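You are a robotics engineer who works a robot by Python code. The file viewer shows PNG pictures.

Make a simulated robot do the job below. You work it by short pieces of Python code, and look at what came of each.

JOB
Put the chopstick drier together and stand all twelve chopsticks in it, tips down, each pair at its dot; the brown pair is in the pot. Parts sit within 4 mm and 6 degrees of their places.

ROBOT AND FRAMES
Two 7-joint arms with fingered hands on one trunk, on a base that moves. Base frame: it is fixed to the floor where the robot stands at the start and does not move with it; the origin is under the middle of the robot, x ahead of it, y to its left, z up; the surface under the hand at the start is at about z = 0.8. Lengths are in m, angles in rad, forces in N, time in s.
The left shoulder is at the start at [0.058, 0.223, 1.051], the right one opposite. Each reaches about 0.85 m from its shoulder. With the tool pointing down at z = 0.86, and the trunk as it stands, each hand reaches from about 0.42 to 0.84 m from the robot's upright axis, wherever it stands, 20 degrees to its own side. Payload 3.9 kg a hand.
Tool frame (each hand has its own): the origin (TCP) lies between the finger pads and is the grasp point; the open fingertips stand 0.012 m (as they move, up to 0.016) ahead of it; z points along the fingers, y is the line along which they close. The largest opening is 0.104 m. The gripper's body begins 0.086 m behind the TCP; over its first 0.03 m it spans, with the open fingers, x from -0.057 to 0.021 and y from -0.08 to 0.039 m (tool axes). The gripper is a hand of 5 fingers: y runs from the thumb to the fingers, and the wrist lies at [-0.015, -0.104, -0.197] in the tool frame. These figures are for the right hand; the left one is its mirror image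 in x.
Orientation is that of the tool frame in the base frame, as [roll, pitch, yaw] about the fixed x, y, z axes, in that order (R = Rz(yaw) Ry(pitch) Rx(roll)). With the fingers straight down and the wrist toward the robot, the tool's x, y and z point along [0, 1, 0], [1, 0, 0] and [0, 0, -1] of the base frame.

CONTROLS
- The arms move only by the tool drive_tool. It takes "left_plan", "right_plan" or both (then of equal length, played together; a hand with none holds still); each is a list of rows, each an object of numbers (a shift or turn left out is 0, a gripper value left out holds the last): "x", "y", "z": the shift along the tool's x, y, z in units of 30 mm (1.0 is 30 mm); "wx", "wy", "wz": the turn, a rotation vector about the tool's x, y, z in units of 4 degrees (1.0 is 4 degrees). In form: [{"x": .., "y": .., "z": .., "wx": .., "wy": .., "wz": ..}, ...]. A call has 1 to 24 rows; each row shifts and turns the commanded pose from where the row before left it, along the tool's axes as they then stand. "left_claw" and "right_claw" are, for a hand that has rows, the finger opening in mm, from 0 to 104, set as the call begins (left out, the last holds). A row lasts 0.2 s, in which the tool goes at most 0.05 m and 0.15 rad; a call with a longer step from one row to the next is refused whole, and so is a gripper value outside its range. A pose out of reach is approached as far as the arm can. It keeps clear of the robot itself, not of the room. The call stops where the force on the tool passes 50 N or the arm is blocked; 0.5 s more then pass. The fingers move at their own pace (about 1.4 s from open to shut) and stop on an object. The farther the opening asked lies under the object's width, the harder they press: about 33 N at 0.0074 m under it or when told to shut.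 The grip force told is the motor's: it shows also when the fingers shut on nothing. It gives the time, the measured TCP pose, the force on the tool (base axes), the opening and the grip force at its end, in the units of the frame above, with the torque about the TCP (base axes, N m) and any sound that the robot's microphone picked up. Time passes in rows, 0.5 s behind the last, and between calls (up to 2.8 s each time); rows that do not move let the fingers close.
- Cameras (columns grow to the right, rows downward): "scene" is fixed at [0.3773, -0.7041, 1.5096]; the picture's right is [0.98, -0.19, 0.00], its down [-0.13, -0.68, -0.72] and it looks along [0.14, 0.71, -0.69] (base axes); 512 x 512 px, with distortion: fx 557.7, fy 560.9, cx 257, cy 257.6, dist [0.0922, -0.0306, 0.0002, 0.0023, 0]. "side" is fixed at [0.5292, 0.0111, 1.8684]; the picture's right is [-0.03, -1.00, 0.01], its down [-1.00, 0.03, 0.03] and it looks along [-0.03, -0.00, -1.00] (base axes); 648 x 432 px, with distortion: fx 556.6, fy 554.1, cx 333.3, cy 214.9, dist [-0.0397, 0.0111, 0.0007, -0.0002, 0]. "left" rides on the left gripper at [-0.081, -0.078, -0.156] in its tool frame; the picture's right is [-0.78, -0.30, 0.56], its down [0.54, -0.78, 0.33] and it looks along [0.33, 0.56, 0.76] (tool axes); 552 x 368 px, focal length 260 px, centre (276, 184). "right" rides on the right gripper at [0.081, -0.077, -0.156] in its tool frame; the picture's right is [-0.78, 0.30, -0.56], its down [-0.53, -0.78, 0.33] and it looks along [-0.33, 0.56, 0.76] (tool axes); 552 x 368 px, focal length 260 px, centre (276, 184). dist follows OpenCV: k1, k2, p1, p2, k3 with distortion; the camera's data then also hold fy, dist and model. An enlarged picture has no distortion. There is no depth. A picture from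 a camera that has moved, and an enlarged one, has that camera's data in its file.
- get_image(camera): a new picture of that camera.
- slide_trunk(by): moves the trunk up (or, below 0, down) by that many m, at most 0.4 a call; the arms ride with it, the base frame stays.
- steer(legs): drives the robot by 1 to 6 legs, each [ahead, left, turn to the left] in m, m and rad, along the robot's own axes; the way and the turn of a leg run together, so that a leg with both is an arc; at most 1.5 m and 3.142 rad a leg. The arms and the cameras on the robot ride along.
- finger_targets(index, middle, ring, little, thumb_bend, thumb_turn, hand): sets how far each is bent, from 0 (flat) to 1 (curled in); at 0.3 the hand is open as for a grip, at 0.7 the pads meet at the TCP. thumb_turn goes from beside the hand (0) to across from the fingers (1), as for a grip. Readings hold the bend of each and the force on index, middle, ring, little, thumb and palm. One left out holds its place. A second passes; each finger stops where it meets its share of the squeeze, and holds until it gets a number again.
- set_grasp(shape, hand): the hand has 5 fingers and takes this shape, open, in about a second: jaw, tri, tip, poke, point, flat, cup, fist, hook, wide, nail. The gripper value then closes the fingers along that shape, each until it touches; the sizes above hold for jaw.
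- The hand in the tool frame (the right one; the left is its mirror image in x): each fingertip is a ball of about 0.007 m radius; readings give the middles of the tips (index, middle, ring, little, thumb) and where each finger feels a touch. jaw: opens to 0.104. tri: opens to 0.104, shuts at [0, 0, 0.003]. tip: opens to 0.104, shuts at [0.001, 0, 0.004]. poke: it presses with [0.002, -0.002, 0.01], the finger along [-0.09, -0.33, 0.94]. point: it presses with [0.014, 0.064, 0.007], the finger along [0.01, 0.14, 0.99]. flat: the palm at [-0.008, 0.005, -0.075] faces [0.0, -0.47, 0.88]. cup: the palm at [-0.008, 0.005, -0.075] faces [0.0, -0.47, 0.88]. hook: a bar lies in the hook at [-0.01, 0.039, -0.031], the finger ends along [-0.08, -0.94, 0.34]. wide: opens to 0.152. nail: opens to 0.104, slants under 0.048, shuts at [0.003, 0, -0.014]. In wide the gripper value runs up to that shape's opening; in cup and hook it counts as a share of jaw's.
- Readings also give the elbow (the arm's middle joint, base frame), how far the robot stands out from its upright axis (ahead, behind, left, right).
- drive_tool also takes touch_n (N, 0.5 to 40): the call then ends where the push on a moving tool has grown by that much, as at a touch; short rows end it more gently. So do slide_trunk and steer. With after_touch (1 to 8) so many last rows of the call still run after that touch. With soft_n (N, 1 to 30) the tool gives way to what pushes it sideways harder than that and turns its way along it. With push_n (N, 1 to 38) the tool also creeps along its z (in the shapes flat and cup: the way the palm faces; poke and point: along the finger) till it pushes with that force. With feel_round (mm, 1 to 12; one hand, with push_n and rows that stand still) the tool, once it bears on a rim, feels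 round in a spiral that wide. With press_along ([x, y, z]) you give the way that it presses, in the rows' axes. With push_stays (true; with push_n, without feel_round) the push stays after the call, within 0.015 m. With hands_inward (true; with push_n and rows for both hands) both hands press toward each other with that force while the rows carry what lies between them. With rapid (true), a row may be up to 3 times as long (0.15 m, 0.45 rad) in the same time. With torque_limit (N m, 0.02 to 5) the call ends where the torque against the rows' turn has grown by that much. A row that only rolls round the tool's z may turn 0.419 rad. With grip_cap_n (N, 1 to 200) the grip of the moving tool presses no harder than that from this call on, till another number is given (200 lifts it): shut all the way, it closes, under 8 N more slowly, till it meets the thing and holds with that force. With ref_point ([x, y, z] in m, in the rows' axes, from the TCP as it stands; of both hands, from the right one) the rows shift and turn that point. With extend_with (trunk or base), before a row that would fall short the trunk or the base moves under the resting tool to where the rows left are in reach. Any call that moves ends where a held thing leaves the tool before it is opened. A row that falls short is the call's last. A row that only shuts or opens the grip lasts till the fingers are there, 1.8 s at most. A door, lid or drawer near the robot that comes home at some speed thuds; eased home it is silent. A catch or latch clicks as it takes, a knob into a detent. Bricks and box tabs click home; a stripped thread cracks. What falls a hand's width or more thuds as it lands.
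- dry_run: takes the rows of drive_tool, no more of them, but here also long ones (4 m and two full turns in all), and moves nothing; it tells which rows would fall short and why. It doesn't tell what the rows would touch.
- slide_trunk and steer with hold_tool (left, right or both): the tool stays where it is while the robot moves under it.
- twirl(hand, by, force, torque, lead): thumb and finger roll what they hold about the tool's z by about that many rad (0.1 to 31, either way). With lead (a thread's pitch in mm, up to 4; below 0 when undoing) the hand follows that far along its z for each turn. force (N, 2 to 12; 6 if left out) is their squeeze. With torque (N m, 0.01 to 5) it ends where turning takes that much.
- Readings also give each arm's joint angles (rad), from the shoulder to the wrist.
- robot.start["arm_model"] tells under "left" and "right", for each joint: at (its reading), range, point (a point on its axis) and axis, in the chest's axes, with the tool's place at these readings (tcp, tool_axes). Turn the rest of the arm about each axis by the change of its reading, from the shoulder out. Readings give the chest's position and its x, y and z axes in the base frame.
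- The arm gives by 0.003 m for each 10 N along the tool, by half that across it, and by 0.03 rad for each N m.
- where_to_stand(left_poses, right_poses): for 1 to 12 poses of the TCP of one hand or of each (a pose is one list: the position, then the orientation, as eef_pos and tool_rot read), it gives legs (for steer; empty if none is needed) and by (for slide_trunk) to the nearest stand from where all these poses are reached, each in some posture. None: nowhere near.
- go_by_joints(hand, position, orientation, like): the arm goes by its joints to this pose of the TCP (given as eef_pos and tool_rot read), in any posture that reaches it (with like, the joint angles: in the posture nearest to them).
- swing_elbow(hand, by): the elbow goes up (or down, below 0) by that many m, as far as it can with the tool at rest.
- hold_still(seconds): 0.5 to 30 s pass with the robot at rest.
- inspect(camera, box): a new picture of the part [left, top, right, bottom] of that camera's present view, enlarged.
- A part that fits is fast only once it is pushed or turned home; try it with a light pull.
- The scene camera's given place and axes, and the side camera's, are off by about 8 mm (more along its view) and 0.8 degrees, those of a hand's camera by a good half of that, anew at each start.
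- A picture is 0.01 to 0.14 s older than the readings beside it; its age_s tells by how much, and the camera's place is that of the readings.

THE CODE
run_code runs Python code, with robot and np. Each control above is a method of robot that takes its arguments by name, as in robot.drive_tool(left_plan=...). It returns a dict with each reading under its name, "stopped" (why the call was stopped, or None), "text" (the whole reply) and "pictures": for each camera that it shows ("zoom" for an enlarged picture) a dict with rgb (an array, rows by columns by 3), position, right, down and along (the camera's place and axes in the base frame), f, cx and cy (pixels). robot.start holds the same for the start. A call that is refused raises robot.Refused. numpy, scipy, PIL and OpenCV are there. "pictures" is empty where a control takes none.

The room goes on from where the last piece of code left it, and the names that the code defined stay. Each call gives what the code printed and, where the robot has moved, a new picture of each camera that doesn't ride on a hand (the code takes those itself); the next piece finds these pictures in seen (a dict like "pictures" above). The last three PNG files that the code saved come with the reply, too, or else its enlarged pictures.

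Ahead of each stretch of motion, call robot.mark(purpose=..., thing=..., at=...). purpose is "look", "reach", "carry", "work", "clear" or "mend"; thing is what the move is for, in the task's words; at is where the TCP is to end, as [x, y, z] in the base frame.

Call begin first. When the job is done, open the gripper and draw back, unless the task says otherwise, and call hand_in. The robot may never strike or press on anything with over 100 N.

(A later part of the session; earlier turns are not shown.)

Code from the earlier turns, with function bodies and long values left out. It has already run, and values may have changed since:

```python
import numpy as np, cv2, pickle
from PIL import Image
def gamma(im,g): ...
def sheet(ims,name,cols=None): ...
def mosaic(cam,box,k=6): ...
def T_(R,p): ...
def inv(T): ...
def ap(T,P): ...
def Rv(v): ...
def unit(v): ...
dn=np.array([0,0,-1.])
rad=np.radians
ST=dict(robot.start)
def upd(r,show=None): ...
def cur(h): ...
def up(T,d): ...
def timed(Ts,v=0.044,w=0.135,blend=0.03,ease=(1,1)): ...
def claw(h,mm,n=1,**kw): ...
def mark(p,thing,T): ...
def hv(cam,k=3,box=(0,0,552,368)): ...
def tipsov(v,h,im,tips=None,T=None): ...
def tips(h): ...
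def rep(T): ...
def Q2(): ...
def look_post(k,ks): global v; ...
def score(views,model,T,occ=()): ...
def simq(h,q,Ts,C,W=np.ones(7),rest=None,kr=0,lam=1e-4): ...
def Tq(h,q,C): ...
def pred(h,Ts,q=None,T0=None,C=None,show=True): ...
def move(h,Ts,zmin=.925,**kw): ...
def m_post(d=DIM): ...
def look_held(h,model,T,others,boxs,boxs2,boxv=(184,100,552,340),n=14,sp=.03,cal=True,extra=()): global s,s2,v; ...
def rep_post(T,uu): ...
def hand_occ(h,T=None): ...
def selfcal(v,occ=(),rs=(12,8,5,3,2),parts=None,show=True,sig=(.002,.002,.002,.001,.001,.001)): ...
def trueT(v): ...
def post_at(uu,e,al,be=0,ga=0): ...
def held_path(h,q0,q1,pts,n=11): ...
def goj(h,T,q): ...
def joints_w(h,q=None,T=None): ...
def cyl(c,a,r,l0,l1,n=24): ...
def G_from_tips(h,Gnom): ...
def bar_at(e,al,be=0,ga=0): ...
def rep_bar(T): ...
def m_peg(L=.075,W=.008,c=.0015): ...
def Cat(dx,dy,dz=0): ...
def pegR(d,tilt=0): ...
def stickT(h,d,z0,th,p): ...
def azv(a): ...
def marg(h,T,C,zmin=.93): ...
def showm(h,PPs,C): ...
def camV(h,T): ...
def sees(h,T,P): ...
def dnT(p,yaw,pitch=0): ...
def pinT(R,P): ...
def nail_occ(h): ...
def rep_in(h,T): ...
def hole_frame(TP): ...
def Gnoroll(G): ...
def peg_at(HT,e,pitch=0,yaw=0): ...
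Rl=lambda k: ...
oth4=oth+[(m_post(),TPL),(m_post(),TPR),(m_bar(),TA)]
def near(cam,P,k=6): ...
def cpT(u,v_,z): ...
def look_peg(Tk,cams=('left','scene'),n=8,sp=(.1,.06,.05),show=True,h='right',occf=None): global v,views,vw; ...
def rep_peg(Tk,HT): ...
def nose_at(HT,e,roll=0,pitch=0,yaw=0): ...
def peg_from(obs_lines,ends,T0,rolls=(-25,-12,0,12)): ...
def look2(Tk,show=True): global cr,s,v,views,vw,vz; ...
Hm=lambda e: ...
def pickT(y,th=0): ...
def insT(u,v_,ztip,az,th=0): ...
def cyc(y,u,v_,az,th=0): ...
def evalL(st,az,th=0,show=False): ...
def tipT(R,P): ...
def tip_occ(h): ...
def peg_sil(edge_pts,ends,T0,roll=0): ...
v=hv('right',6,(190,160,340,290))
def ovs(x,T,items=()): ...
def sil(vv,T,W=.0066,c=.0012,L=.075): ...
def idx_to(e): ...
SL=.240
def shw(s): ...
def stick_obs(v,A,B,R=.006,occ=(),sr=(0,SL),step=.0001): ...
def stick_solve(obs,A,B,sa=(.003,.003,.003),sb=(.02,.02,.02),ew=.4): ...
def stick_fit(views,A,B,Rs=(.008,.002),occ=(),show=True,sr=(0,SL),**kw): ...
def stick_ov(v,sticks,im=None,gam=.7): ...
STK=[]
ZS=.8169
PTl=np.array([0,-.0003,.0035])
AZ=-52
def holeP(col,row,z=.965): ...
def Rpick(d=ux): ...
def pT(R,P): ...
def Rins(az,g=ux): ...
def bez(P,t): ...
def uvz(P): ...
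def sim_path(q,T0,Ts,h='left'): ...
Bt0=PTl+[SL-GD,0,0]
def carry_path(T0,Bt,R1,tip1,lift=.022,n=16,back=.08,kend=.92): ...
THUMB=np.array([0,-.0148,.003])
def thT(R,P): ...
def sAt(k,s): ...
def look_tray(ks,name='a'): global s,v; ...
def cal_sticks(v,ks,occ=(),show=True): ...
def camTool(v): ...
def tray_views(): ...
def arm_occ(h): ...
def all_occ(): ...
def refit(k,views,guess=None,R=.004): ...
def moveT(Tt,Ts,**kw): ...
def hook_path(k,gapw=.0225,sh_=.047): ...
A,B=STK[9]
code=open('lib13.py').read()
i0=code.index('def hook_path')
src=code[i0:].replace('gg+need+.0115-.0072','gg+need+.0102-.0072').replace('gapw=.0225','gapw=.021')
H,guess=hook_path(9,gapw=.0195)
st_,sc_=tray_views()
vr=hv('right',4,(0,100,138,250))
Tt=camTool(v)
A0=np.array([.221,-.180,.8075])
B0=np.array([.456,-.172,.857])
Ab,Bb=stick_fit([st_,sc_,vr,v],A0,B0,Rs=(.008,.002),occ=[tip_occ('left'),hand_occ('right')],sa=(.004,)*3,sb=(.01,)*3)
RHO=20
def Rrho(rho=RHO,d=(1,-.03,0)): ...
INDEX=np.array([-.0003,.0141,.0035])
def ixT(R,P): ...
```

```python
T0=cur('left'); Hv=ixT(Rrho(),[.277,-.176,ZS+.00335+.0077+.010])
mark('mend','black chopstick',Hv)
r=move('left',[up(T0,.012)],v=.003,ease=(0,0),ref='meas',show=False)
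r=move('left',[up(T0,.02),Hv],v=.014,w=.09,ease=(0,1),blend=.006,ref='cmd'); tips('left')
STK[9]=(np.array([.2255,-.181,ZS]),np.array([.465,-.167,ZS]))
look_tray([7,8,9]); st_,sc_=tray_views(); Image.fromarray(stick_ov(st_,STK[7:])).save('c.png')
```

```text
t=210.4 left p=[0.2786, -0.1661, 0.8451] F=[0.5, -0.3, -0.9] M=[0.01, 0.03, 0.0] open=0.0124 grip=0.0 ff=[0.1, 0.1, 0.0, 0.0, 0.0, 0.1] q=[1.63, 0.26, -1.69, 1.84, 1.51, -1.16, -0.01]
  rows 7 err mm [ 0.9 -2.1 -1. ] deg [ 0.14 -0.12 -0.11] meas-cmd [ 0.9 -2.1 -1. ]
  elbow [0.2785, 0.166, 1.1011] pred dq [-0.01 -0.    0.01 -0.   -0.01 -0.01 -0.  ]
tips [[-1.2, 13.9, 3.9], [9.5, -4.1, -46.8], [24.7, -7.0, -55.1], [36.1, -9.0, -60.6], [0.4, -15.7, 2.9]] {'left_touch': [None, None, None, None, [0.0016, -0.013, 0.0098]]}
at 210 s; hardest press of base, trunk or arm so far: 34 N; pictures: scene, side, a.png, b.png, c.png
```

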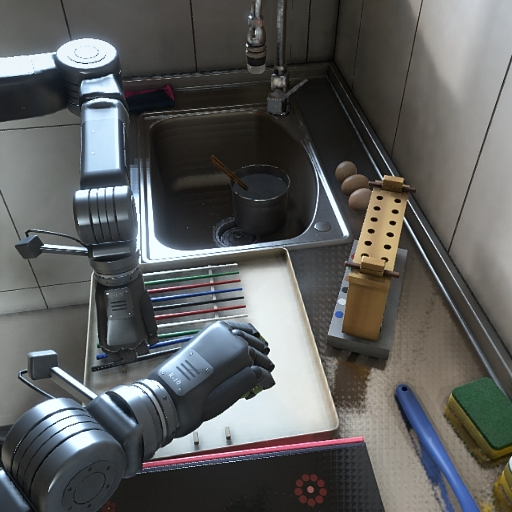

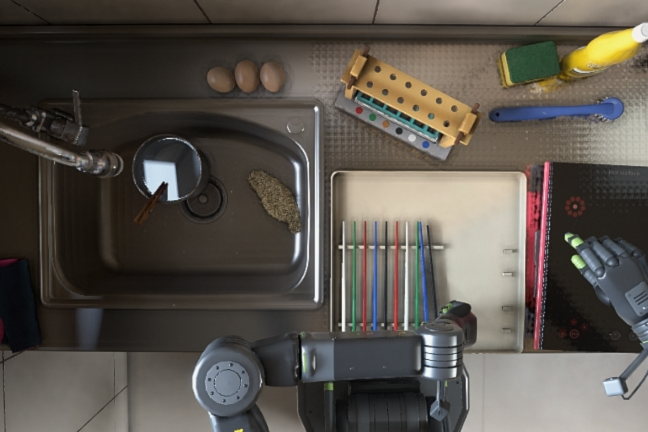

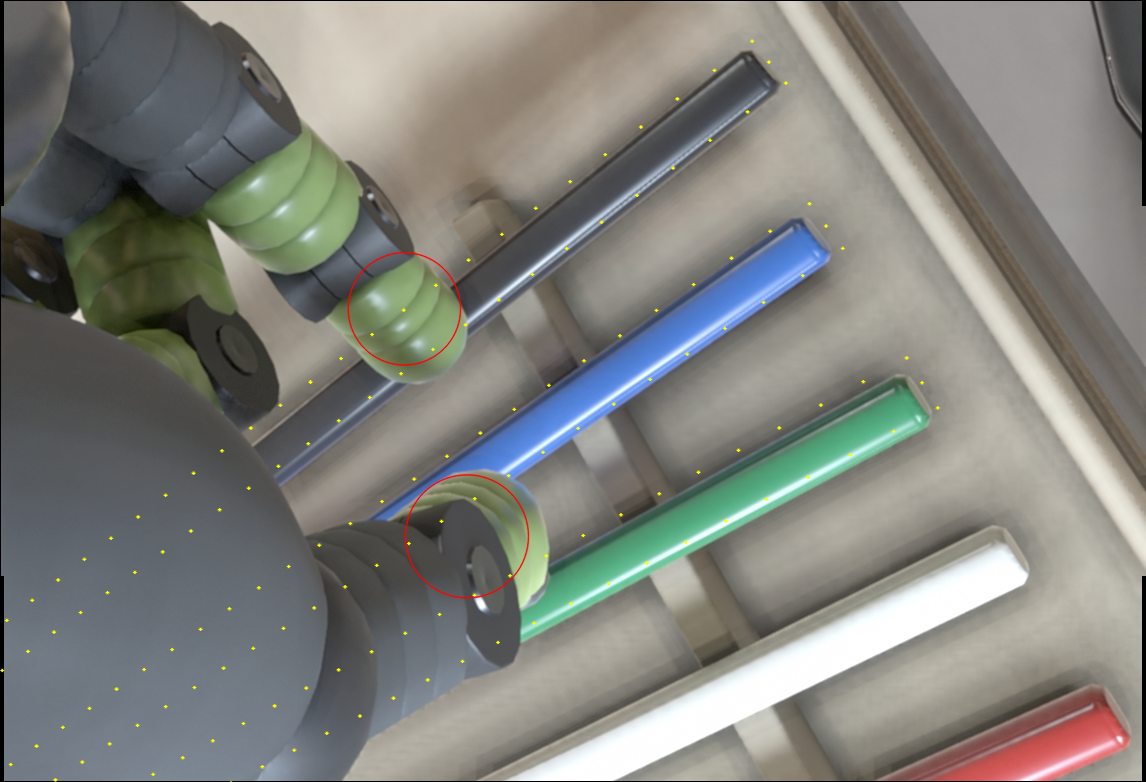

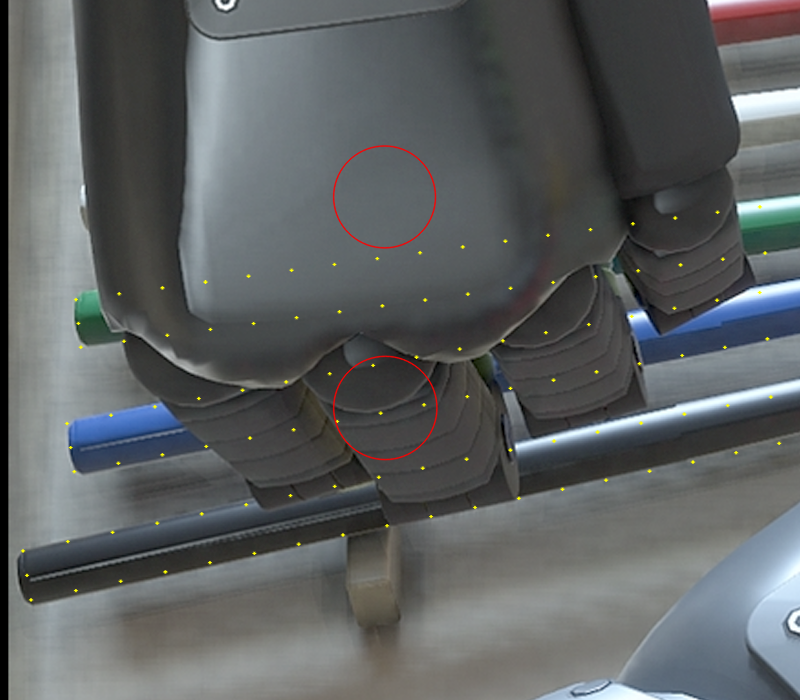

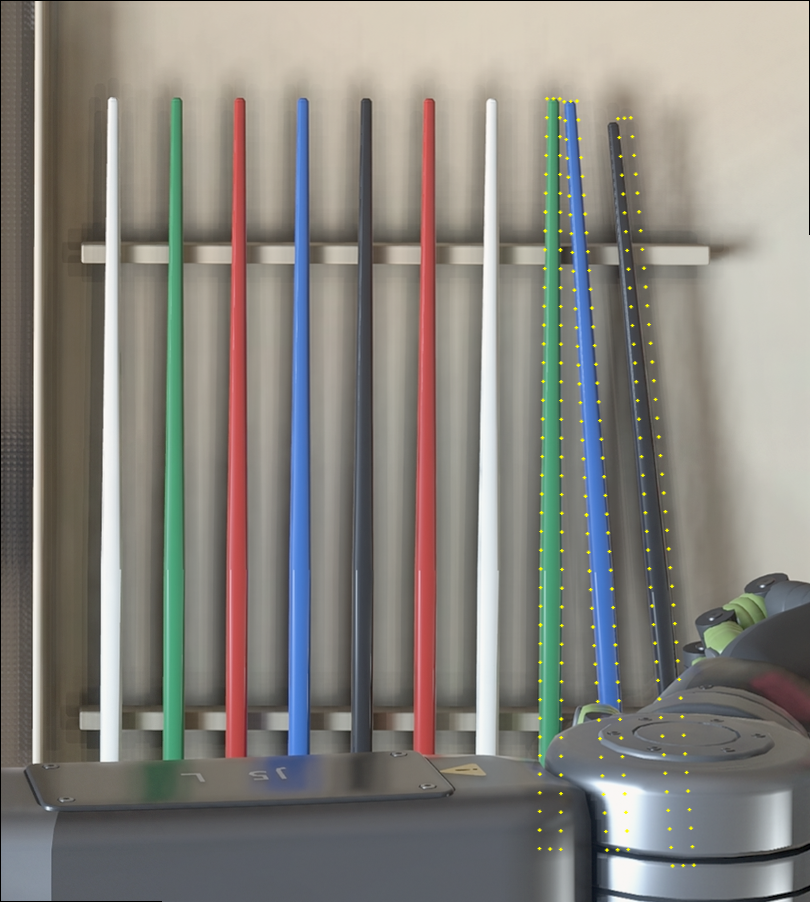

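```python
cal_sticks(v,[6,7,8],[tip_occ('left')]); refit(9,[st_,v],guess=(np.array([.2245,-.1815,ZS]),st_.onz((613,123),ZS)),R=.002); cal_sticks(v,[6,7,8,9],[tip_occ('left')])
Tt=camTool(v); print('true-read',(Tt-cur('left'))[:3,3]*1000,'index',ap(Tt,INDEX))
P=sAt(9,.053); Rr=Rrho(); ey=Rpick([1,-.03,0])[:,1]; top=ZS+.00335
r=moveT(Tt,[ixT(Rr,[P[0],P[1]+.002,top+.0075+.0012])],v=.005,ease=(0,0),show=False)
pa=[float(x) for x in Rr.T@dn]; st=Rr.T@ey*.0026/.03
r=upd(robot.drive_tool(left_plan=[dict(x=0)]*3,push_n=2,press_along=pa),'left'); tips('left')
v=hv('left',6,(210,170,400,300)); cal_sticks(v,[6,7,8],[tip_occ('left')]); Tt=camTool(v); print('true-read',(Tt-cur('left'))[:3,3]*1000,'index rel',(ap(Tt,INDEX)-[P[0],P[1],top])*1000)
if ST['left_touch'][0]: print('touch rel',(ap(Tt,ST['left_touch'][0])-[P[0],P[1],top])*1000)
Image.fromarray(tipsov(v,'left',stick_ov(v,STK[6:]),tips=[INDEX,THUMB],T=Tt)).save('a.png')
```

```text
cal [ 0.6  0.5 -0.3  1.1 -1.5 -0.1] [0.97, 1.01, 1.03] [ 0.1  0.1  0.  -0.5 -0.5 -0.   0.1  0.1  0.1]
stick A [ 0.2245 -0.1813  0.8169] B [ 0.4638 -0.1632  0.8169] [('side', 0.76, 'B', (90, 237)), ('left', 0.89, 'A', (2, 77))] res [ 0.2  0.  -0.   0.1 -0.5  0.  -0. ]
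cal [ 0.7  0.4  0.3  1.1 -1.5 -0.3] [0.97, 1.0, 1.01, 0.89] [ 0.1  0.1  0.  -0.5 -0.5 -0.   0.1  0.1  0.2  0.1 -0.4  0. ]
true-read [-1.9372  1.4118 -2.9065] index [ 0.276  -0.1767  0.8341]
t=212.0 left p=[0.2793, -0.1641, 0.8389] F=[-0.7, 0.4, 0.5] M=[-0.01, -0.01, 0.0] open=0.0124 grip=0.1 ff=[0.0, 0.0, 0.0, 0.0, 0.1, 0.0] q=[1.62, 0.26, -1.7, 1.84, 1.5, -1.15, -0.02]
tips [[-1.2, 13.9, 3.9], [9.5, -4.1, -46.8], [24.7, -7.0, -55.1], [36.1, -9.0, -60.6], [0.4, -15.7, 2.9]] {'left_touch': [None, None, None, None, [0.0016, -0.013, 0.0098]]}
cal [ 0.5 -0.4  0.5 -0.9 -0.7  0.3] [0.96, 0.99, 1.05] [ 0.1  0.1 -0.  -0.4 -0.4 -0.1  0.3 -0.1  0.1]
true-read [-1.3958  1.3794 -2.4043] index rel [-0.1376  2.5271  8.16  ]
at 212 s; hardest press of base, trunk or arm so far: 34 N; pictures: scene, side, a.png
```

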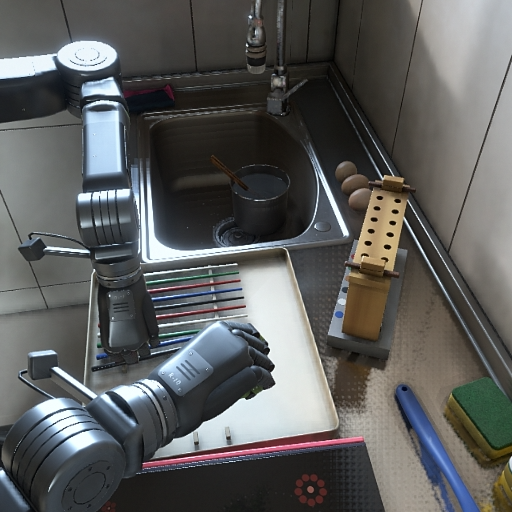

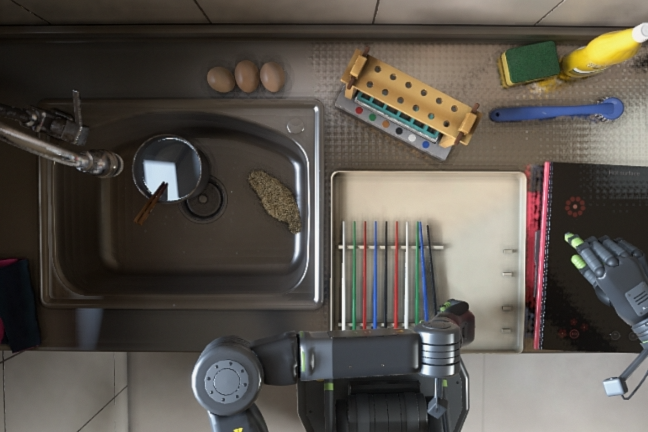

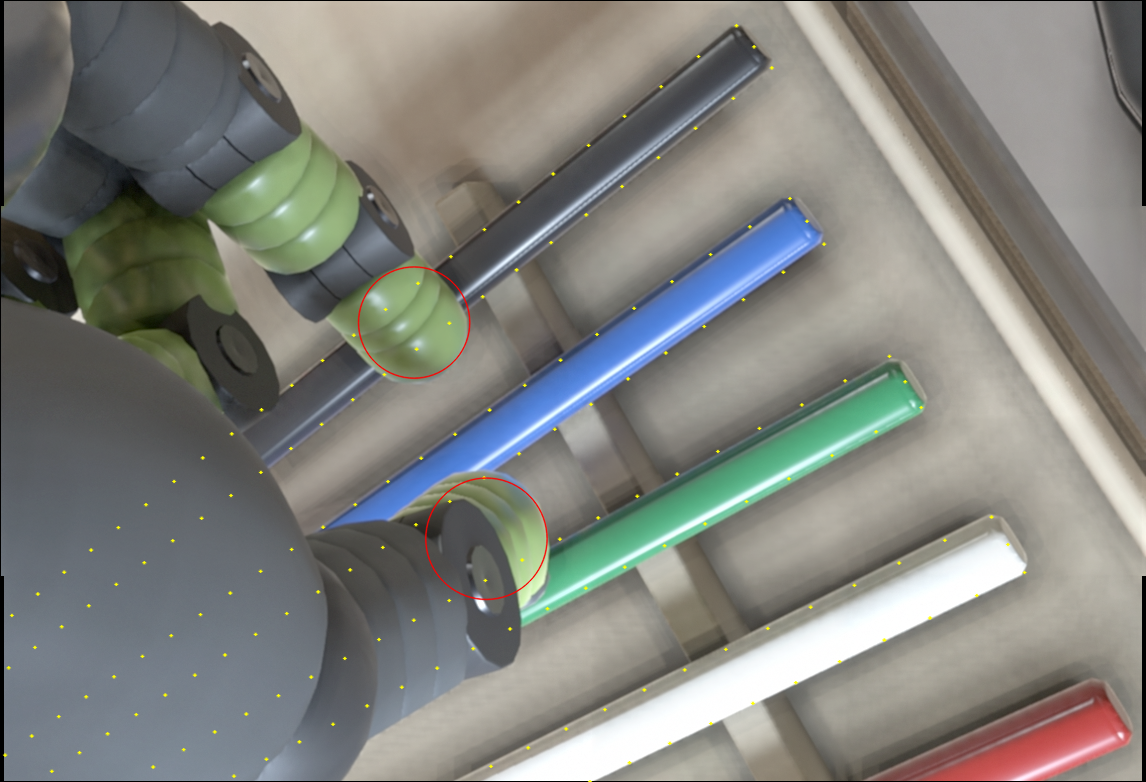

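```python
r=upd(robot.drive_tool(left_plan=[dict(x=0)]*3+[dict(x=float(st[0]),y=float(st[1]),z=float(st[2]))]*5,push_n=2.5,press_along=pa),'left'); tips('left')
v=hv('left',6,(210,170,400,300)); cal_sticks(v,[6,7,8],[tip_occ('left')]); Tt=camTool(v); print('true-read',(Tt-cur('left'))[:3,3]*1000,'index rel',(ap(Tt,INDEX)-[P[0],P[1],top])*1000)
if ST['left_touch'][0]: print('touch rel',(ap(Tt,ST['left_touch'][0])-[P[0],P[1],top])*1000)
st_=mosaic('side',[325,205,460,355],6); A,B=STK[9]; old=(A.copy(),B.copy())
refit(9,[st_,v],guess=(A+[0,-.0063,0],B+[0,-.004,0]),R=.005); print('moved',(STK[9][0]-old[0])*1000,(STK[9][1]-old[1])*1000)
sheet([tipsov(v,'left',stick_ov(v,STK[6:]),tips=[INDEX,THUMB],T=Tt)],'a'); Image.fromarray(stick_ov(st_,STK[7:])).save('c.png')
```

```text
t=214.2 left p=[0.2793, -0.1771, 0.8367] F=[0.6, -0.1, 0.6] M=[-0.04, -0.01, 0.0] open=0.0147 grip=0.0 ff=[0.1, 0.1, 0.0, 0.0, 0.0, 0.0] q=[1.61, 0.22, -1.7, 1.81, 1.49, -1.15, -0.01]
tips [[0.1, 13.3, 3.9], [9.5, -4.1, -46.8], [24.7, -7.0, -55.1], [36.1, -9.0, -60.6], [0.4, -15.7, 2.9]] {'left_touch': [None, None, None, None, [0.0016, -0.013, 0.0098]]}
cal [ 0.5  0.3  0.2  0.6 -0.9  0.2] [0.88, 0.98, 1.05] [ 0.1  0.1  0.  -0.5 -0.5 -0.   0.1  0.1  0.1]
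true-read [-1.2174  1.2415 -5.0794] index rel [  0.0477 -10.6051   3.2757]
stick A [ 0.2241 -0.1824  0.8169] B [ 0.4639 -0.1735  0.8169] [('side', 0.24, 'B', (78, 237)), ('left', 0.32, '', (2, 74))] res [ 0.5 -0.  -0.  -0.1 -0.8 -0. ]
moved [-0.4013 -1.0724  0.027 ] [  0.1195 -10.2997   0.0199]
at 215 s; hardest press of base, trunk or arm so far: 34 N; pictures: scene, side, a.png, c.png
```

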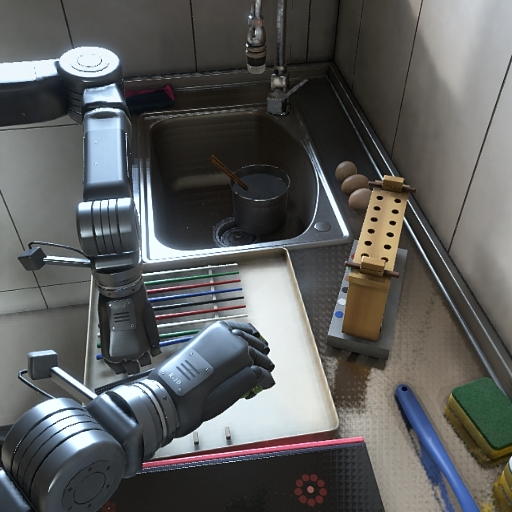

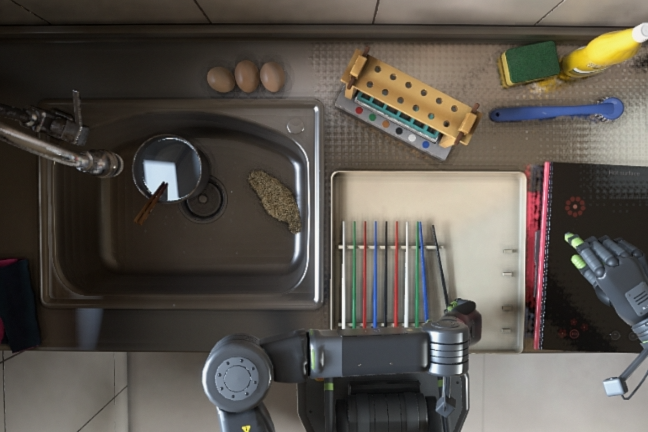

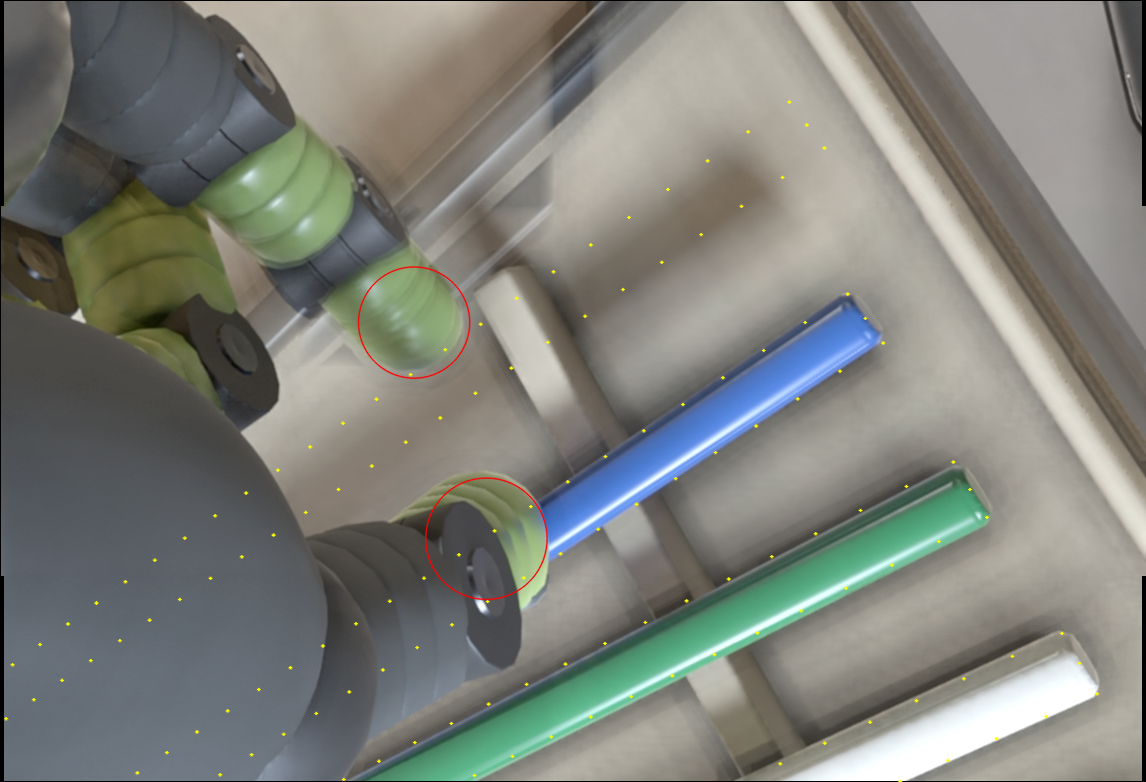

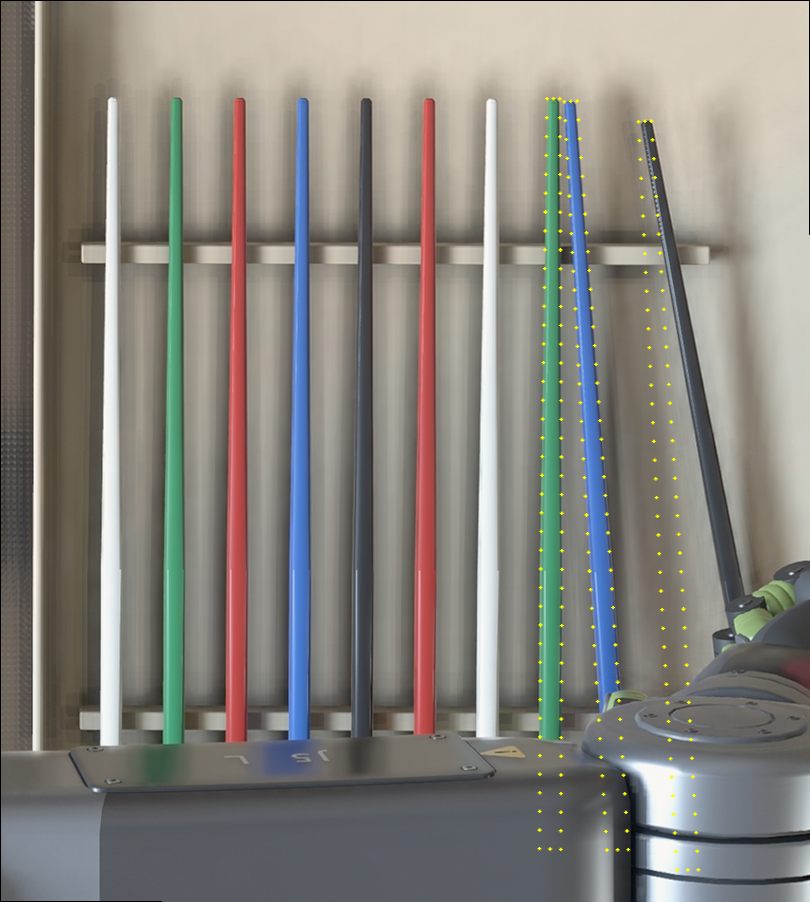

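```python
st_=mosaic('side',[325,205,470,355],6); vr=hv('right',4,(0,130,138,270)); v=hv('left',6,(210,120,400,300)); sc_=mosaic('scene',[85,320,200,400],6)
cal_sticks(v,[6,7,8],[tip_occ('left')])
B0=st_.onz((646,121),.819); M=st_.onz((733,600),.81); A0=B0+unit(M-B0)*SL; print(A0,B0)
STK[9]=stick_fit([st_,vr,v],A0,B0,Rs=(.005,.0015),occ=[tip_occ('left'),hand_occ('left'),hand_occ('right')],sa=(.004,)*3,sb=(.004,)*3)
Image.fromarray(stick_ov(v,STK[7:])).save('a.png'); sheet([stick_ov(st_,STK[7:]),stick_ov(sc_,STK[7:])],'b')
print(uvz(STK[9][0]),[ (s_,sAt(9,s_).round(4).tolist()) for s_ in (.012,.04,.068)])
```

```text
cal [ 0.6  0.3  0.4  0.4 -0.9 -0. ] [0.87, 0.97, 1.05] [ 0.1  0.1 -0.  -0.5 -0.5 -0.1  0.1  0.   0.1]
[ 0.2278 -0.214   0.8053] [ 0.464  -0.1737  0.819 ]
stick A [ 0.2279 -0.2137  0.8066] B [ 0.4639 -0.1731  0.8223] [('side', 1.04, 'B', (92, 237)), ('right', 0.84, 'B', (158, 237)), ('left', 0.96, 'A', (2, 39))] res [ 0.3 -0.   0.1 -0.1  0.  -0.1 -0.1 -0.1 -0.1  0. ]
[[ 0.3017 -0.3547  0.8066]] [(0.012, [0.2397, -0.2117, 0.8074]), (0.04, [0.2672, -0.2069, 0.8092]), (0.068, [0.2947, -0.2022, 0.811])]
at 215 s; hardest press of base, trunk or arm so far: 34 N; pictures: a.png, b.png
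```

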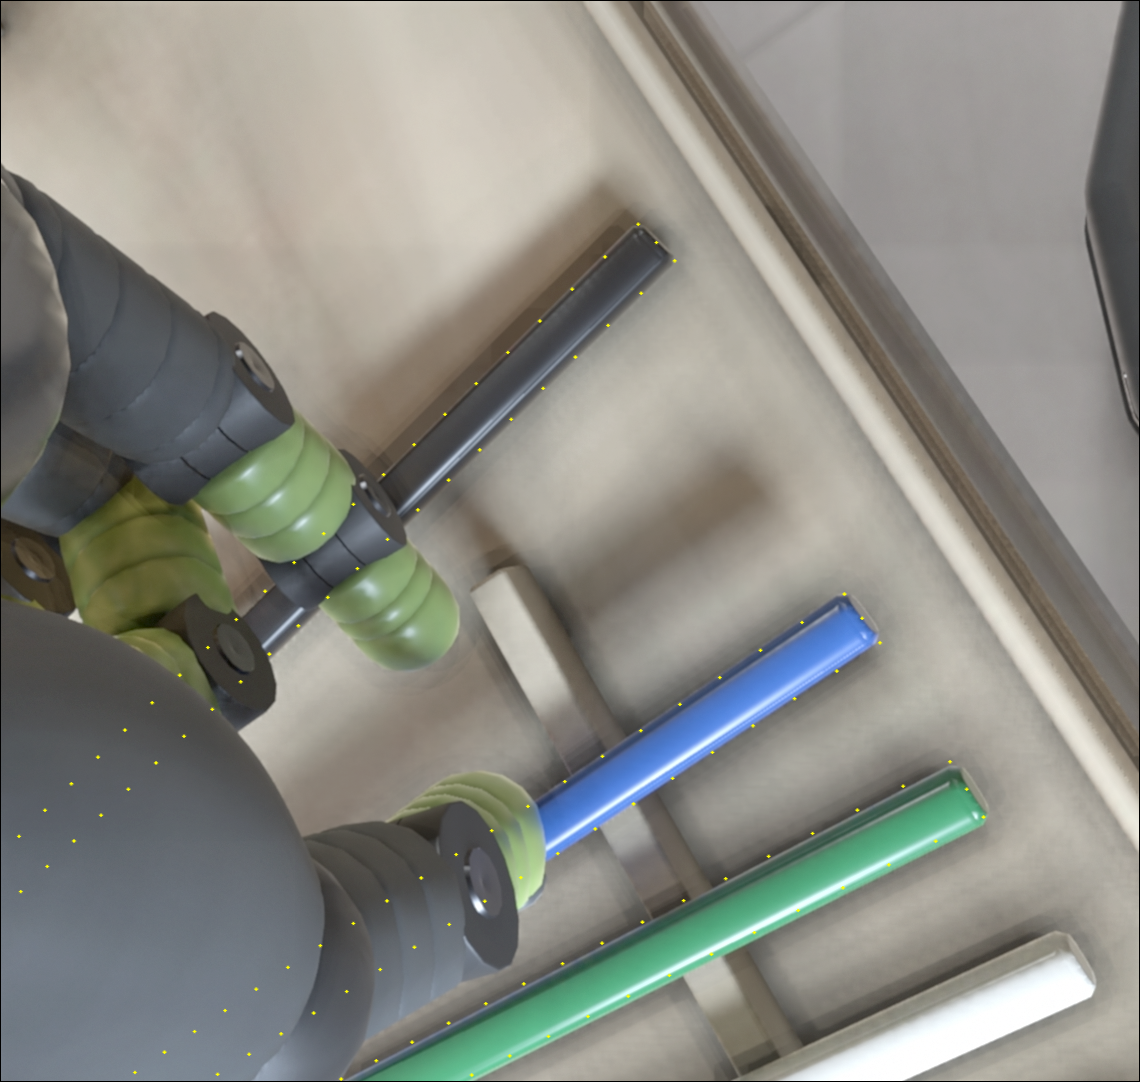

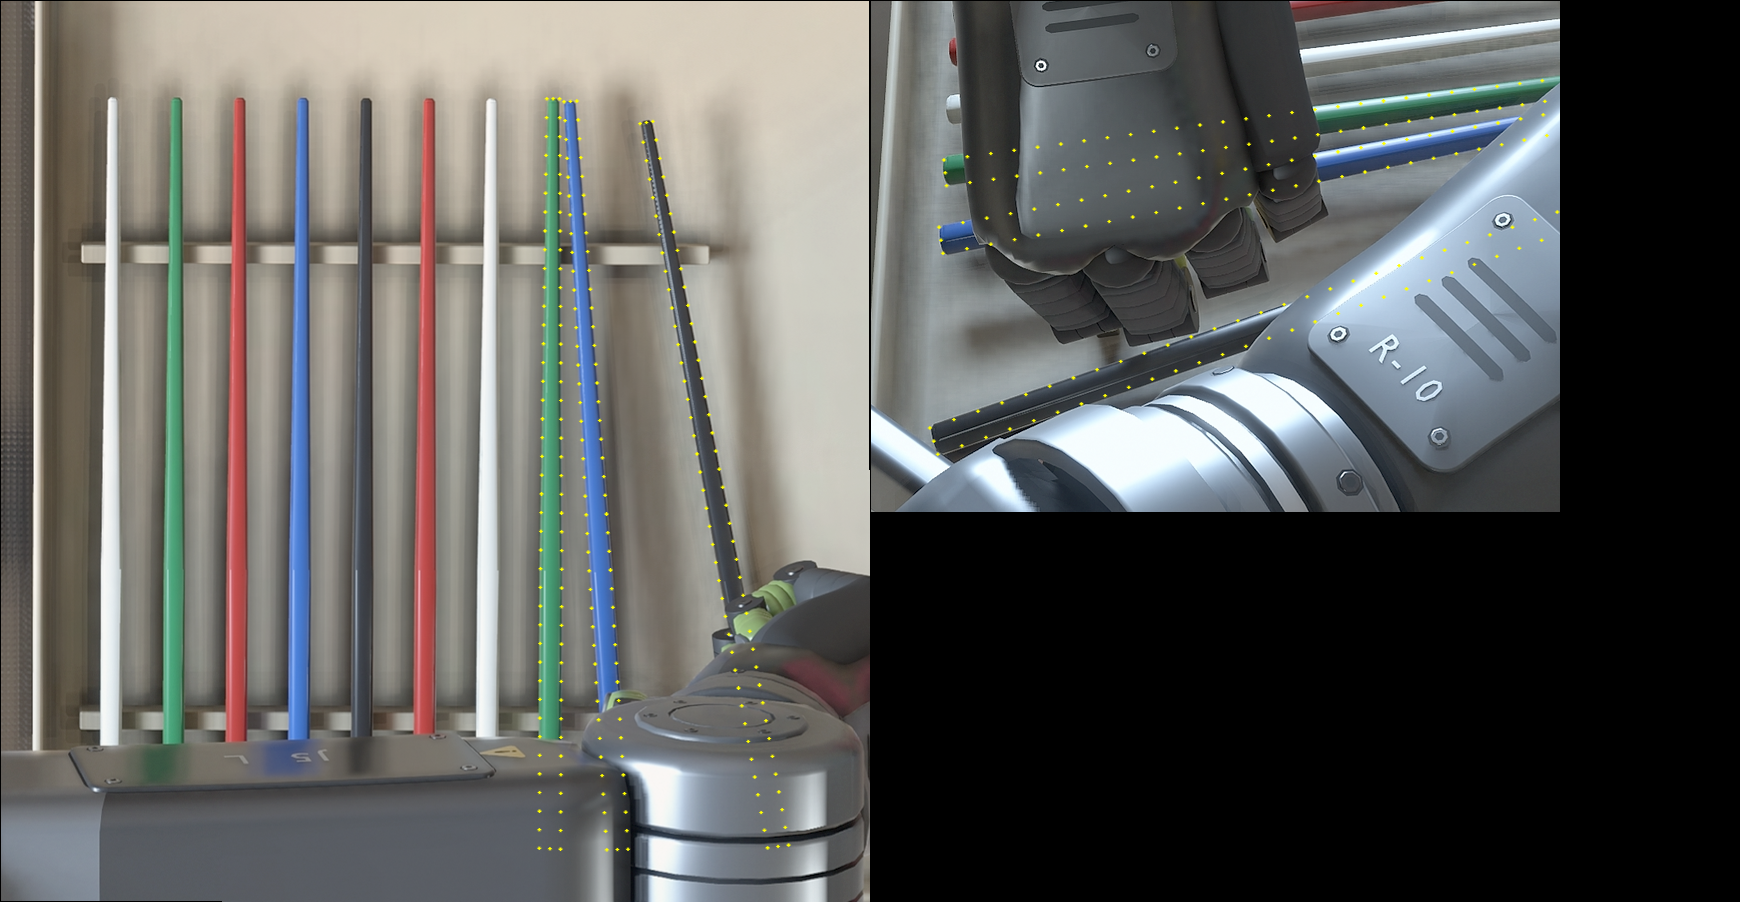

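```python
A,B=STK[9]; B=B.copy(); B[2]=.8193; STK[9]=(A,B); d=unit(B-A)
Tt=camTool(v); R=Rpick(d); R=Rv(R[:,1]*rad(6)*np.sign((np.cross(R[:,1],R[:,2]))@d))@R; print(R.round(2))
P=sAt(9,.070); P[2]=.8033+.0080; A1=pT(R,P)
mark('reach','black chopstick',A1)
r=moveT(Tt,[up(Tt,.006),up(A1,.020),up(A1,.0)],v=.011,w=.08,blend=[.004,.008],touch_n=4); tips('left')
v=hv('left',6,(210,170,400,300)); cal_sticks(v,[8,9],[tip_occ('left')]); Tt=camTool(v); print('true-read',(Tt-cur('left'))[:3,3]*1000,'pinch rel',(ap(Tt,PTl)-sAt(9,.07))*1000)
Image.fromarray(tipsov(v,'left',stick_ov(v,STK[7:]),tips=[INDEX,THUMB],T=Tt)).save('a.png')
```

```text
[[ 0.98  0.17  0.1 ]
 [ 0.17 -0.99  0.02]
 [ 0.1  -0.   -0.99]]
t=217.4 left p=[0.2985, -0.2025, 0.8184] F=[-0.4, 0.5, -0.1] M=[-0.02, 0.02, 0.02] open=0.013 grip=0.1 ff=[0.0, 0.0, 0.0, 0.0, 0.1, 0.1] q=[1.46, 0.36, -1.67, 1.95, 1.05, -0.88, 0.29]
  rows 10 err mm [ 0.7  0.9 -1.4] deg [0.2  0.07 0.2 ] meas-cmd [ 0.7  0.9 -1.4]
  elbow [0.2656, 0.1974, 1.046] pred dq [-0.01 -0.    0.01  0.   -0.01 -0.01  0.  ]
tips [[-0.9, 13.1, 3.3], [9.5, -4.1, -46.8], [24.7, -7.0, -55.1], [36.1, -9.0, -60.6], [0.4, -15.7, 2.9]] {'left_touch': [None, None, None, None, [0.0016, -0.013, 0.0098]]}
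cal [-0.1 -0.1 -0.1 -0.3  0.1 -0.2] [0.86, 0.84] [ 0.   0.  -0.1  0.  -0. ]
true-read [ 1.112  -0.0551 -2.6901] pinch rel [ 3.2386 -0.3259  1.9258]
at 217 s; hardest press of base, trunk or arm so far: 34 N; pictures: scene, side, a.png
```

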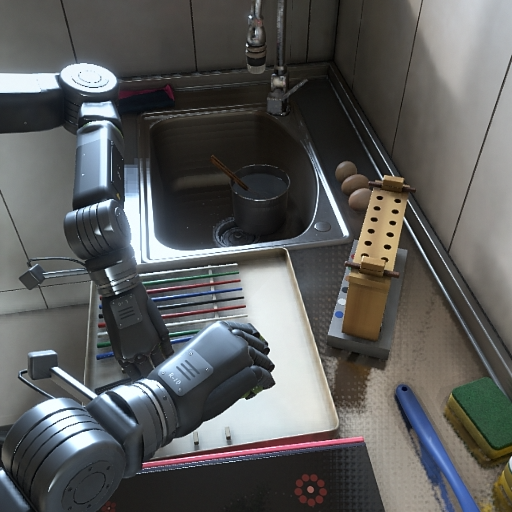

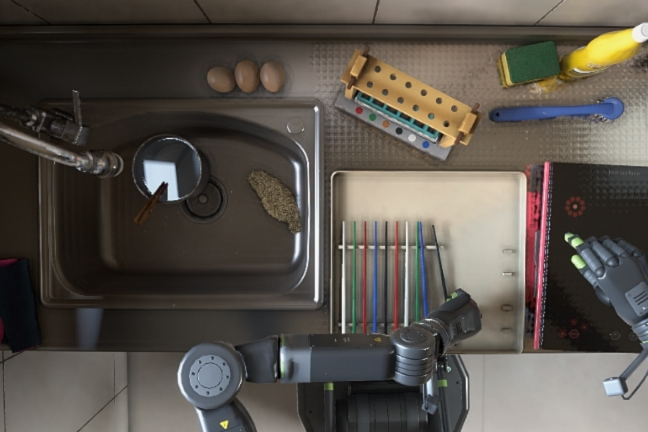

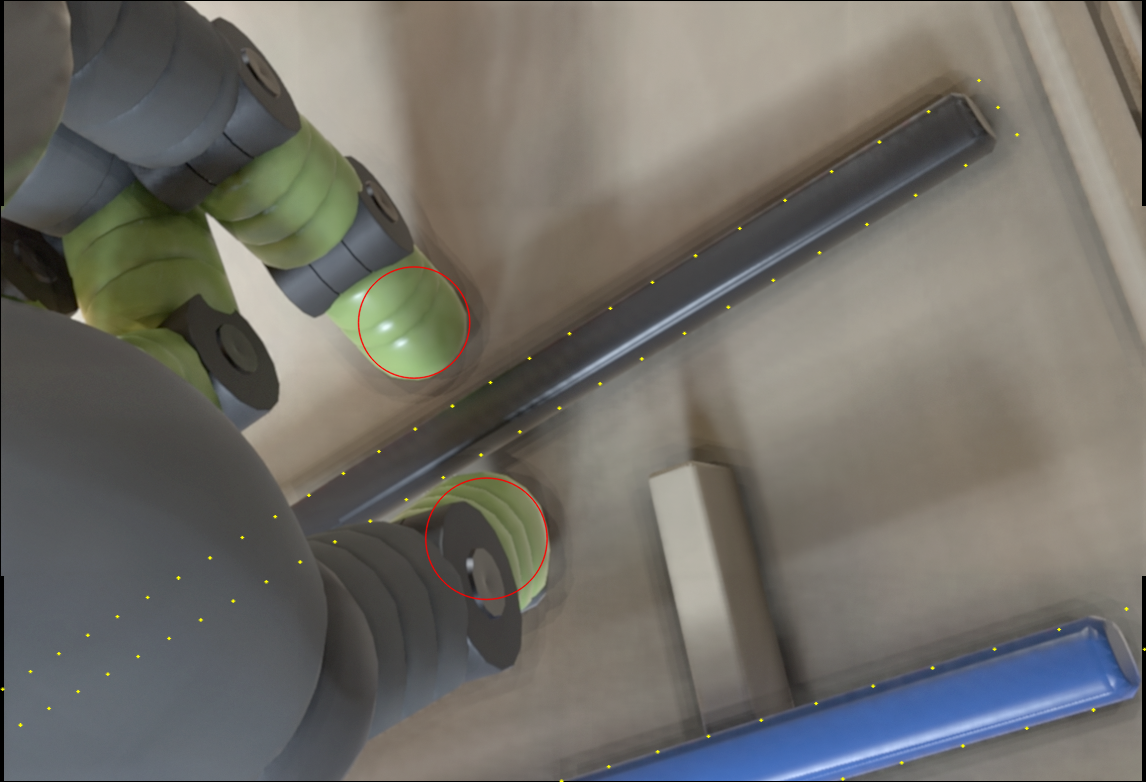

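```python
r=move('left',[up(cur('left'),-.0011)],ease=(0,0),ref='meas',show=False)
r=claw('left',0,grip_cap_n=7); tips('left')
vR=hv('right',3,(0,0,400,300)); selfcal(vR,[hand_occ('right')],parts=oth4); OWNR=vR.own.copy(); POSR=(vR.pos.copy(),vR.R.copy())
def rview(box,k=4):
    x=hv('right',k,box); x.pos,x.R=POSR[0].copy(),POSR[1].copy(); x.own=OWNR.copy(); return x
def held_tray(k):
    global v,st_,vr,Tt
    v=hv('left',6,(210,170,400,300)); cal_sticks(v,[j for j in range(max(0,k-3),k)] or [k],[tip_occ('left')],show=False); Tt=camTool(v)
    st_=mosaic('side',[325,205,470,355],6); vr=rview((0,100,138,270))
    A,B=stick_fit([st_,vr,v],*STK[k],Rs=(.012,.002),occ=[tip_occ('left'),hand_occ('left'),hand_occ('right')]+arm_occ('left'),sa=(.004,)*3,sb=(.015,)*3)
    Ti=inv(Tt); a,b=ap(Ti,A),ap(Ti,B); g=unit(b-a); p0=a+g*(-a[0]/g[0]); print('in hand: top',(a*1000).round(1),'tip',(b*1000).round(1),'at x=0',(p0*1000).round(1),'yaw/pitch deg',np.degrees(g[1:]).round(1))
    Image.fromarray(stick_ov(v,[(A,B)])).save('a.png'); sheet([stick_ov(st_,[(A,B)]),stick_ov(vr,[(A,B)])],'b'); return a,b
a_,b_=held_tray(9)
```

```text
t=219.2 left p=[0.2978, -0.2017, 0.8182] F=[-0.1, 1.3, -0.1] M=[-0.02, -0.01, 0.0] open=0.0026 grip=7.0 ff=[6.2, 0.1, 0.0, 0.1, 6.1, 0.1] q=[1.45, 0.37, -1.67, 1.95, 1.04, -0.88, 0.29]
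tips [[-1.7, 7.0, 3.3], [9.1, -3.0, -53.2], [25.3, -8.2, -60.4], [36.1, -6.6, -65.8], [-0.6, -9.3, 3.0]] {'left_touch': [[-0.0013, 0.0032, 0.004], None, None, None, [-0.0001, -0.004, 0.0036]]}
selfcal right [-0.86 -0.04  0.16 -0.02  0.77 -0.68] [372, 372, 372, 372, 372]
stick A [ 0.2279 -0.2109  0.8112] B [ 0.4657 -0.1812  0.8201] [('side', 1.06, 'B', (108, 237)), ('right', 0.96, 'B', (153, 237)), ('left', 0.83, 'A', (2, 66))] res [-0.6  0.1 -0.1  0.1 -0.1 -0.2 -0.1  0.6  0.3 -0.1]
in hand: top [-71.9  -3.9  -3.7] tip [167.    8.7  13.6] at x=0 [ 0.  -0.1  1.5] yaw/pitch deg [3.  4.1]
at 219 s; hardest press of base, trunk or arm so far: 34 N; pictures: scene, side, a.png, b.png
```

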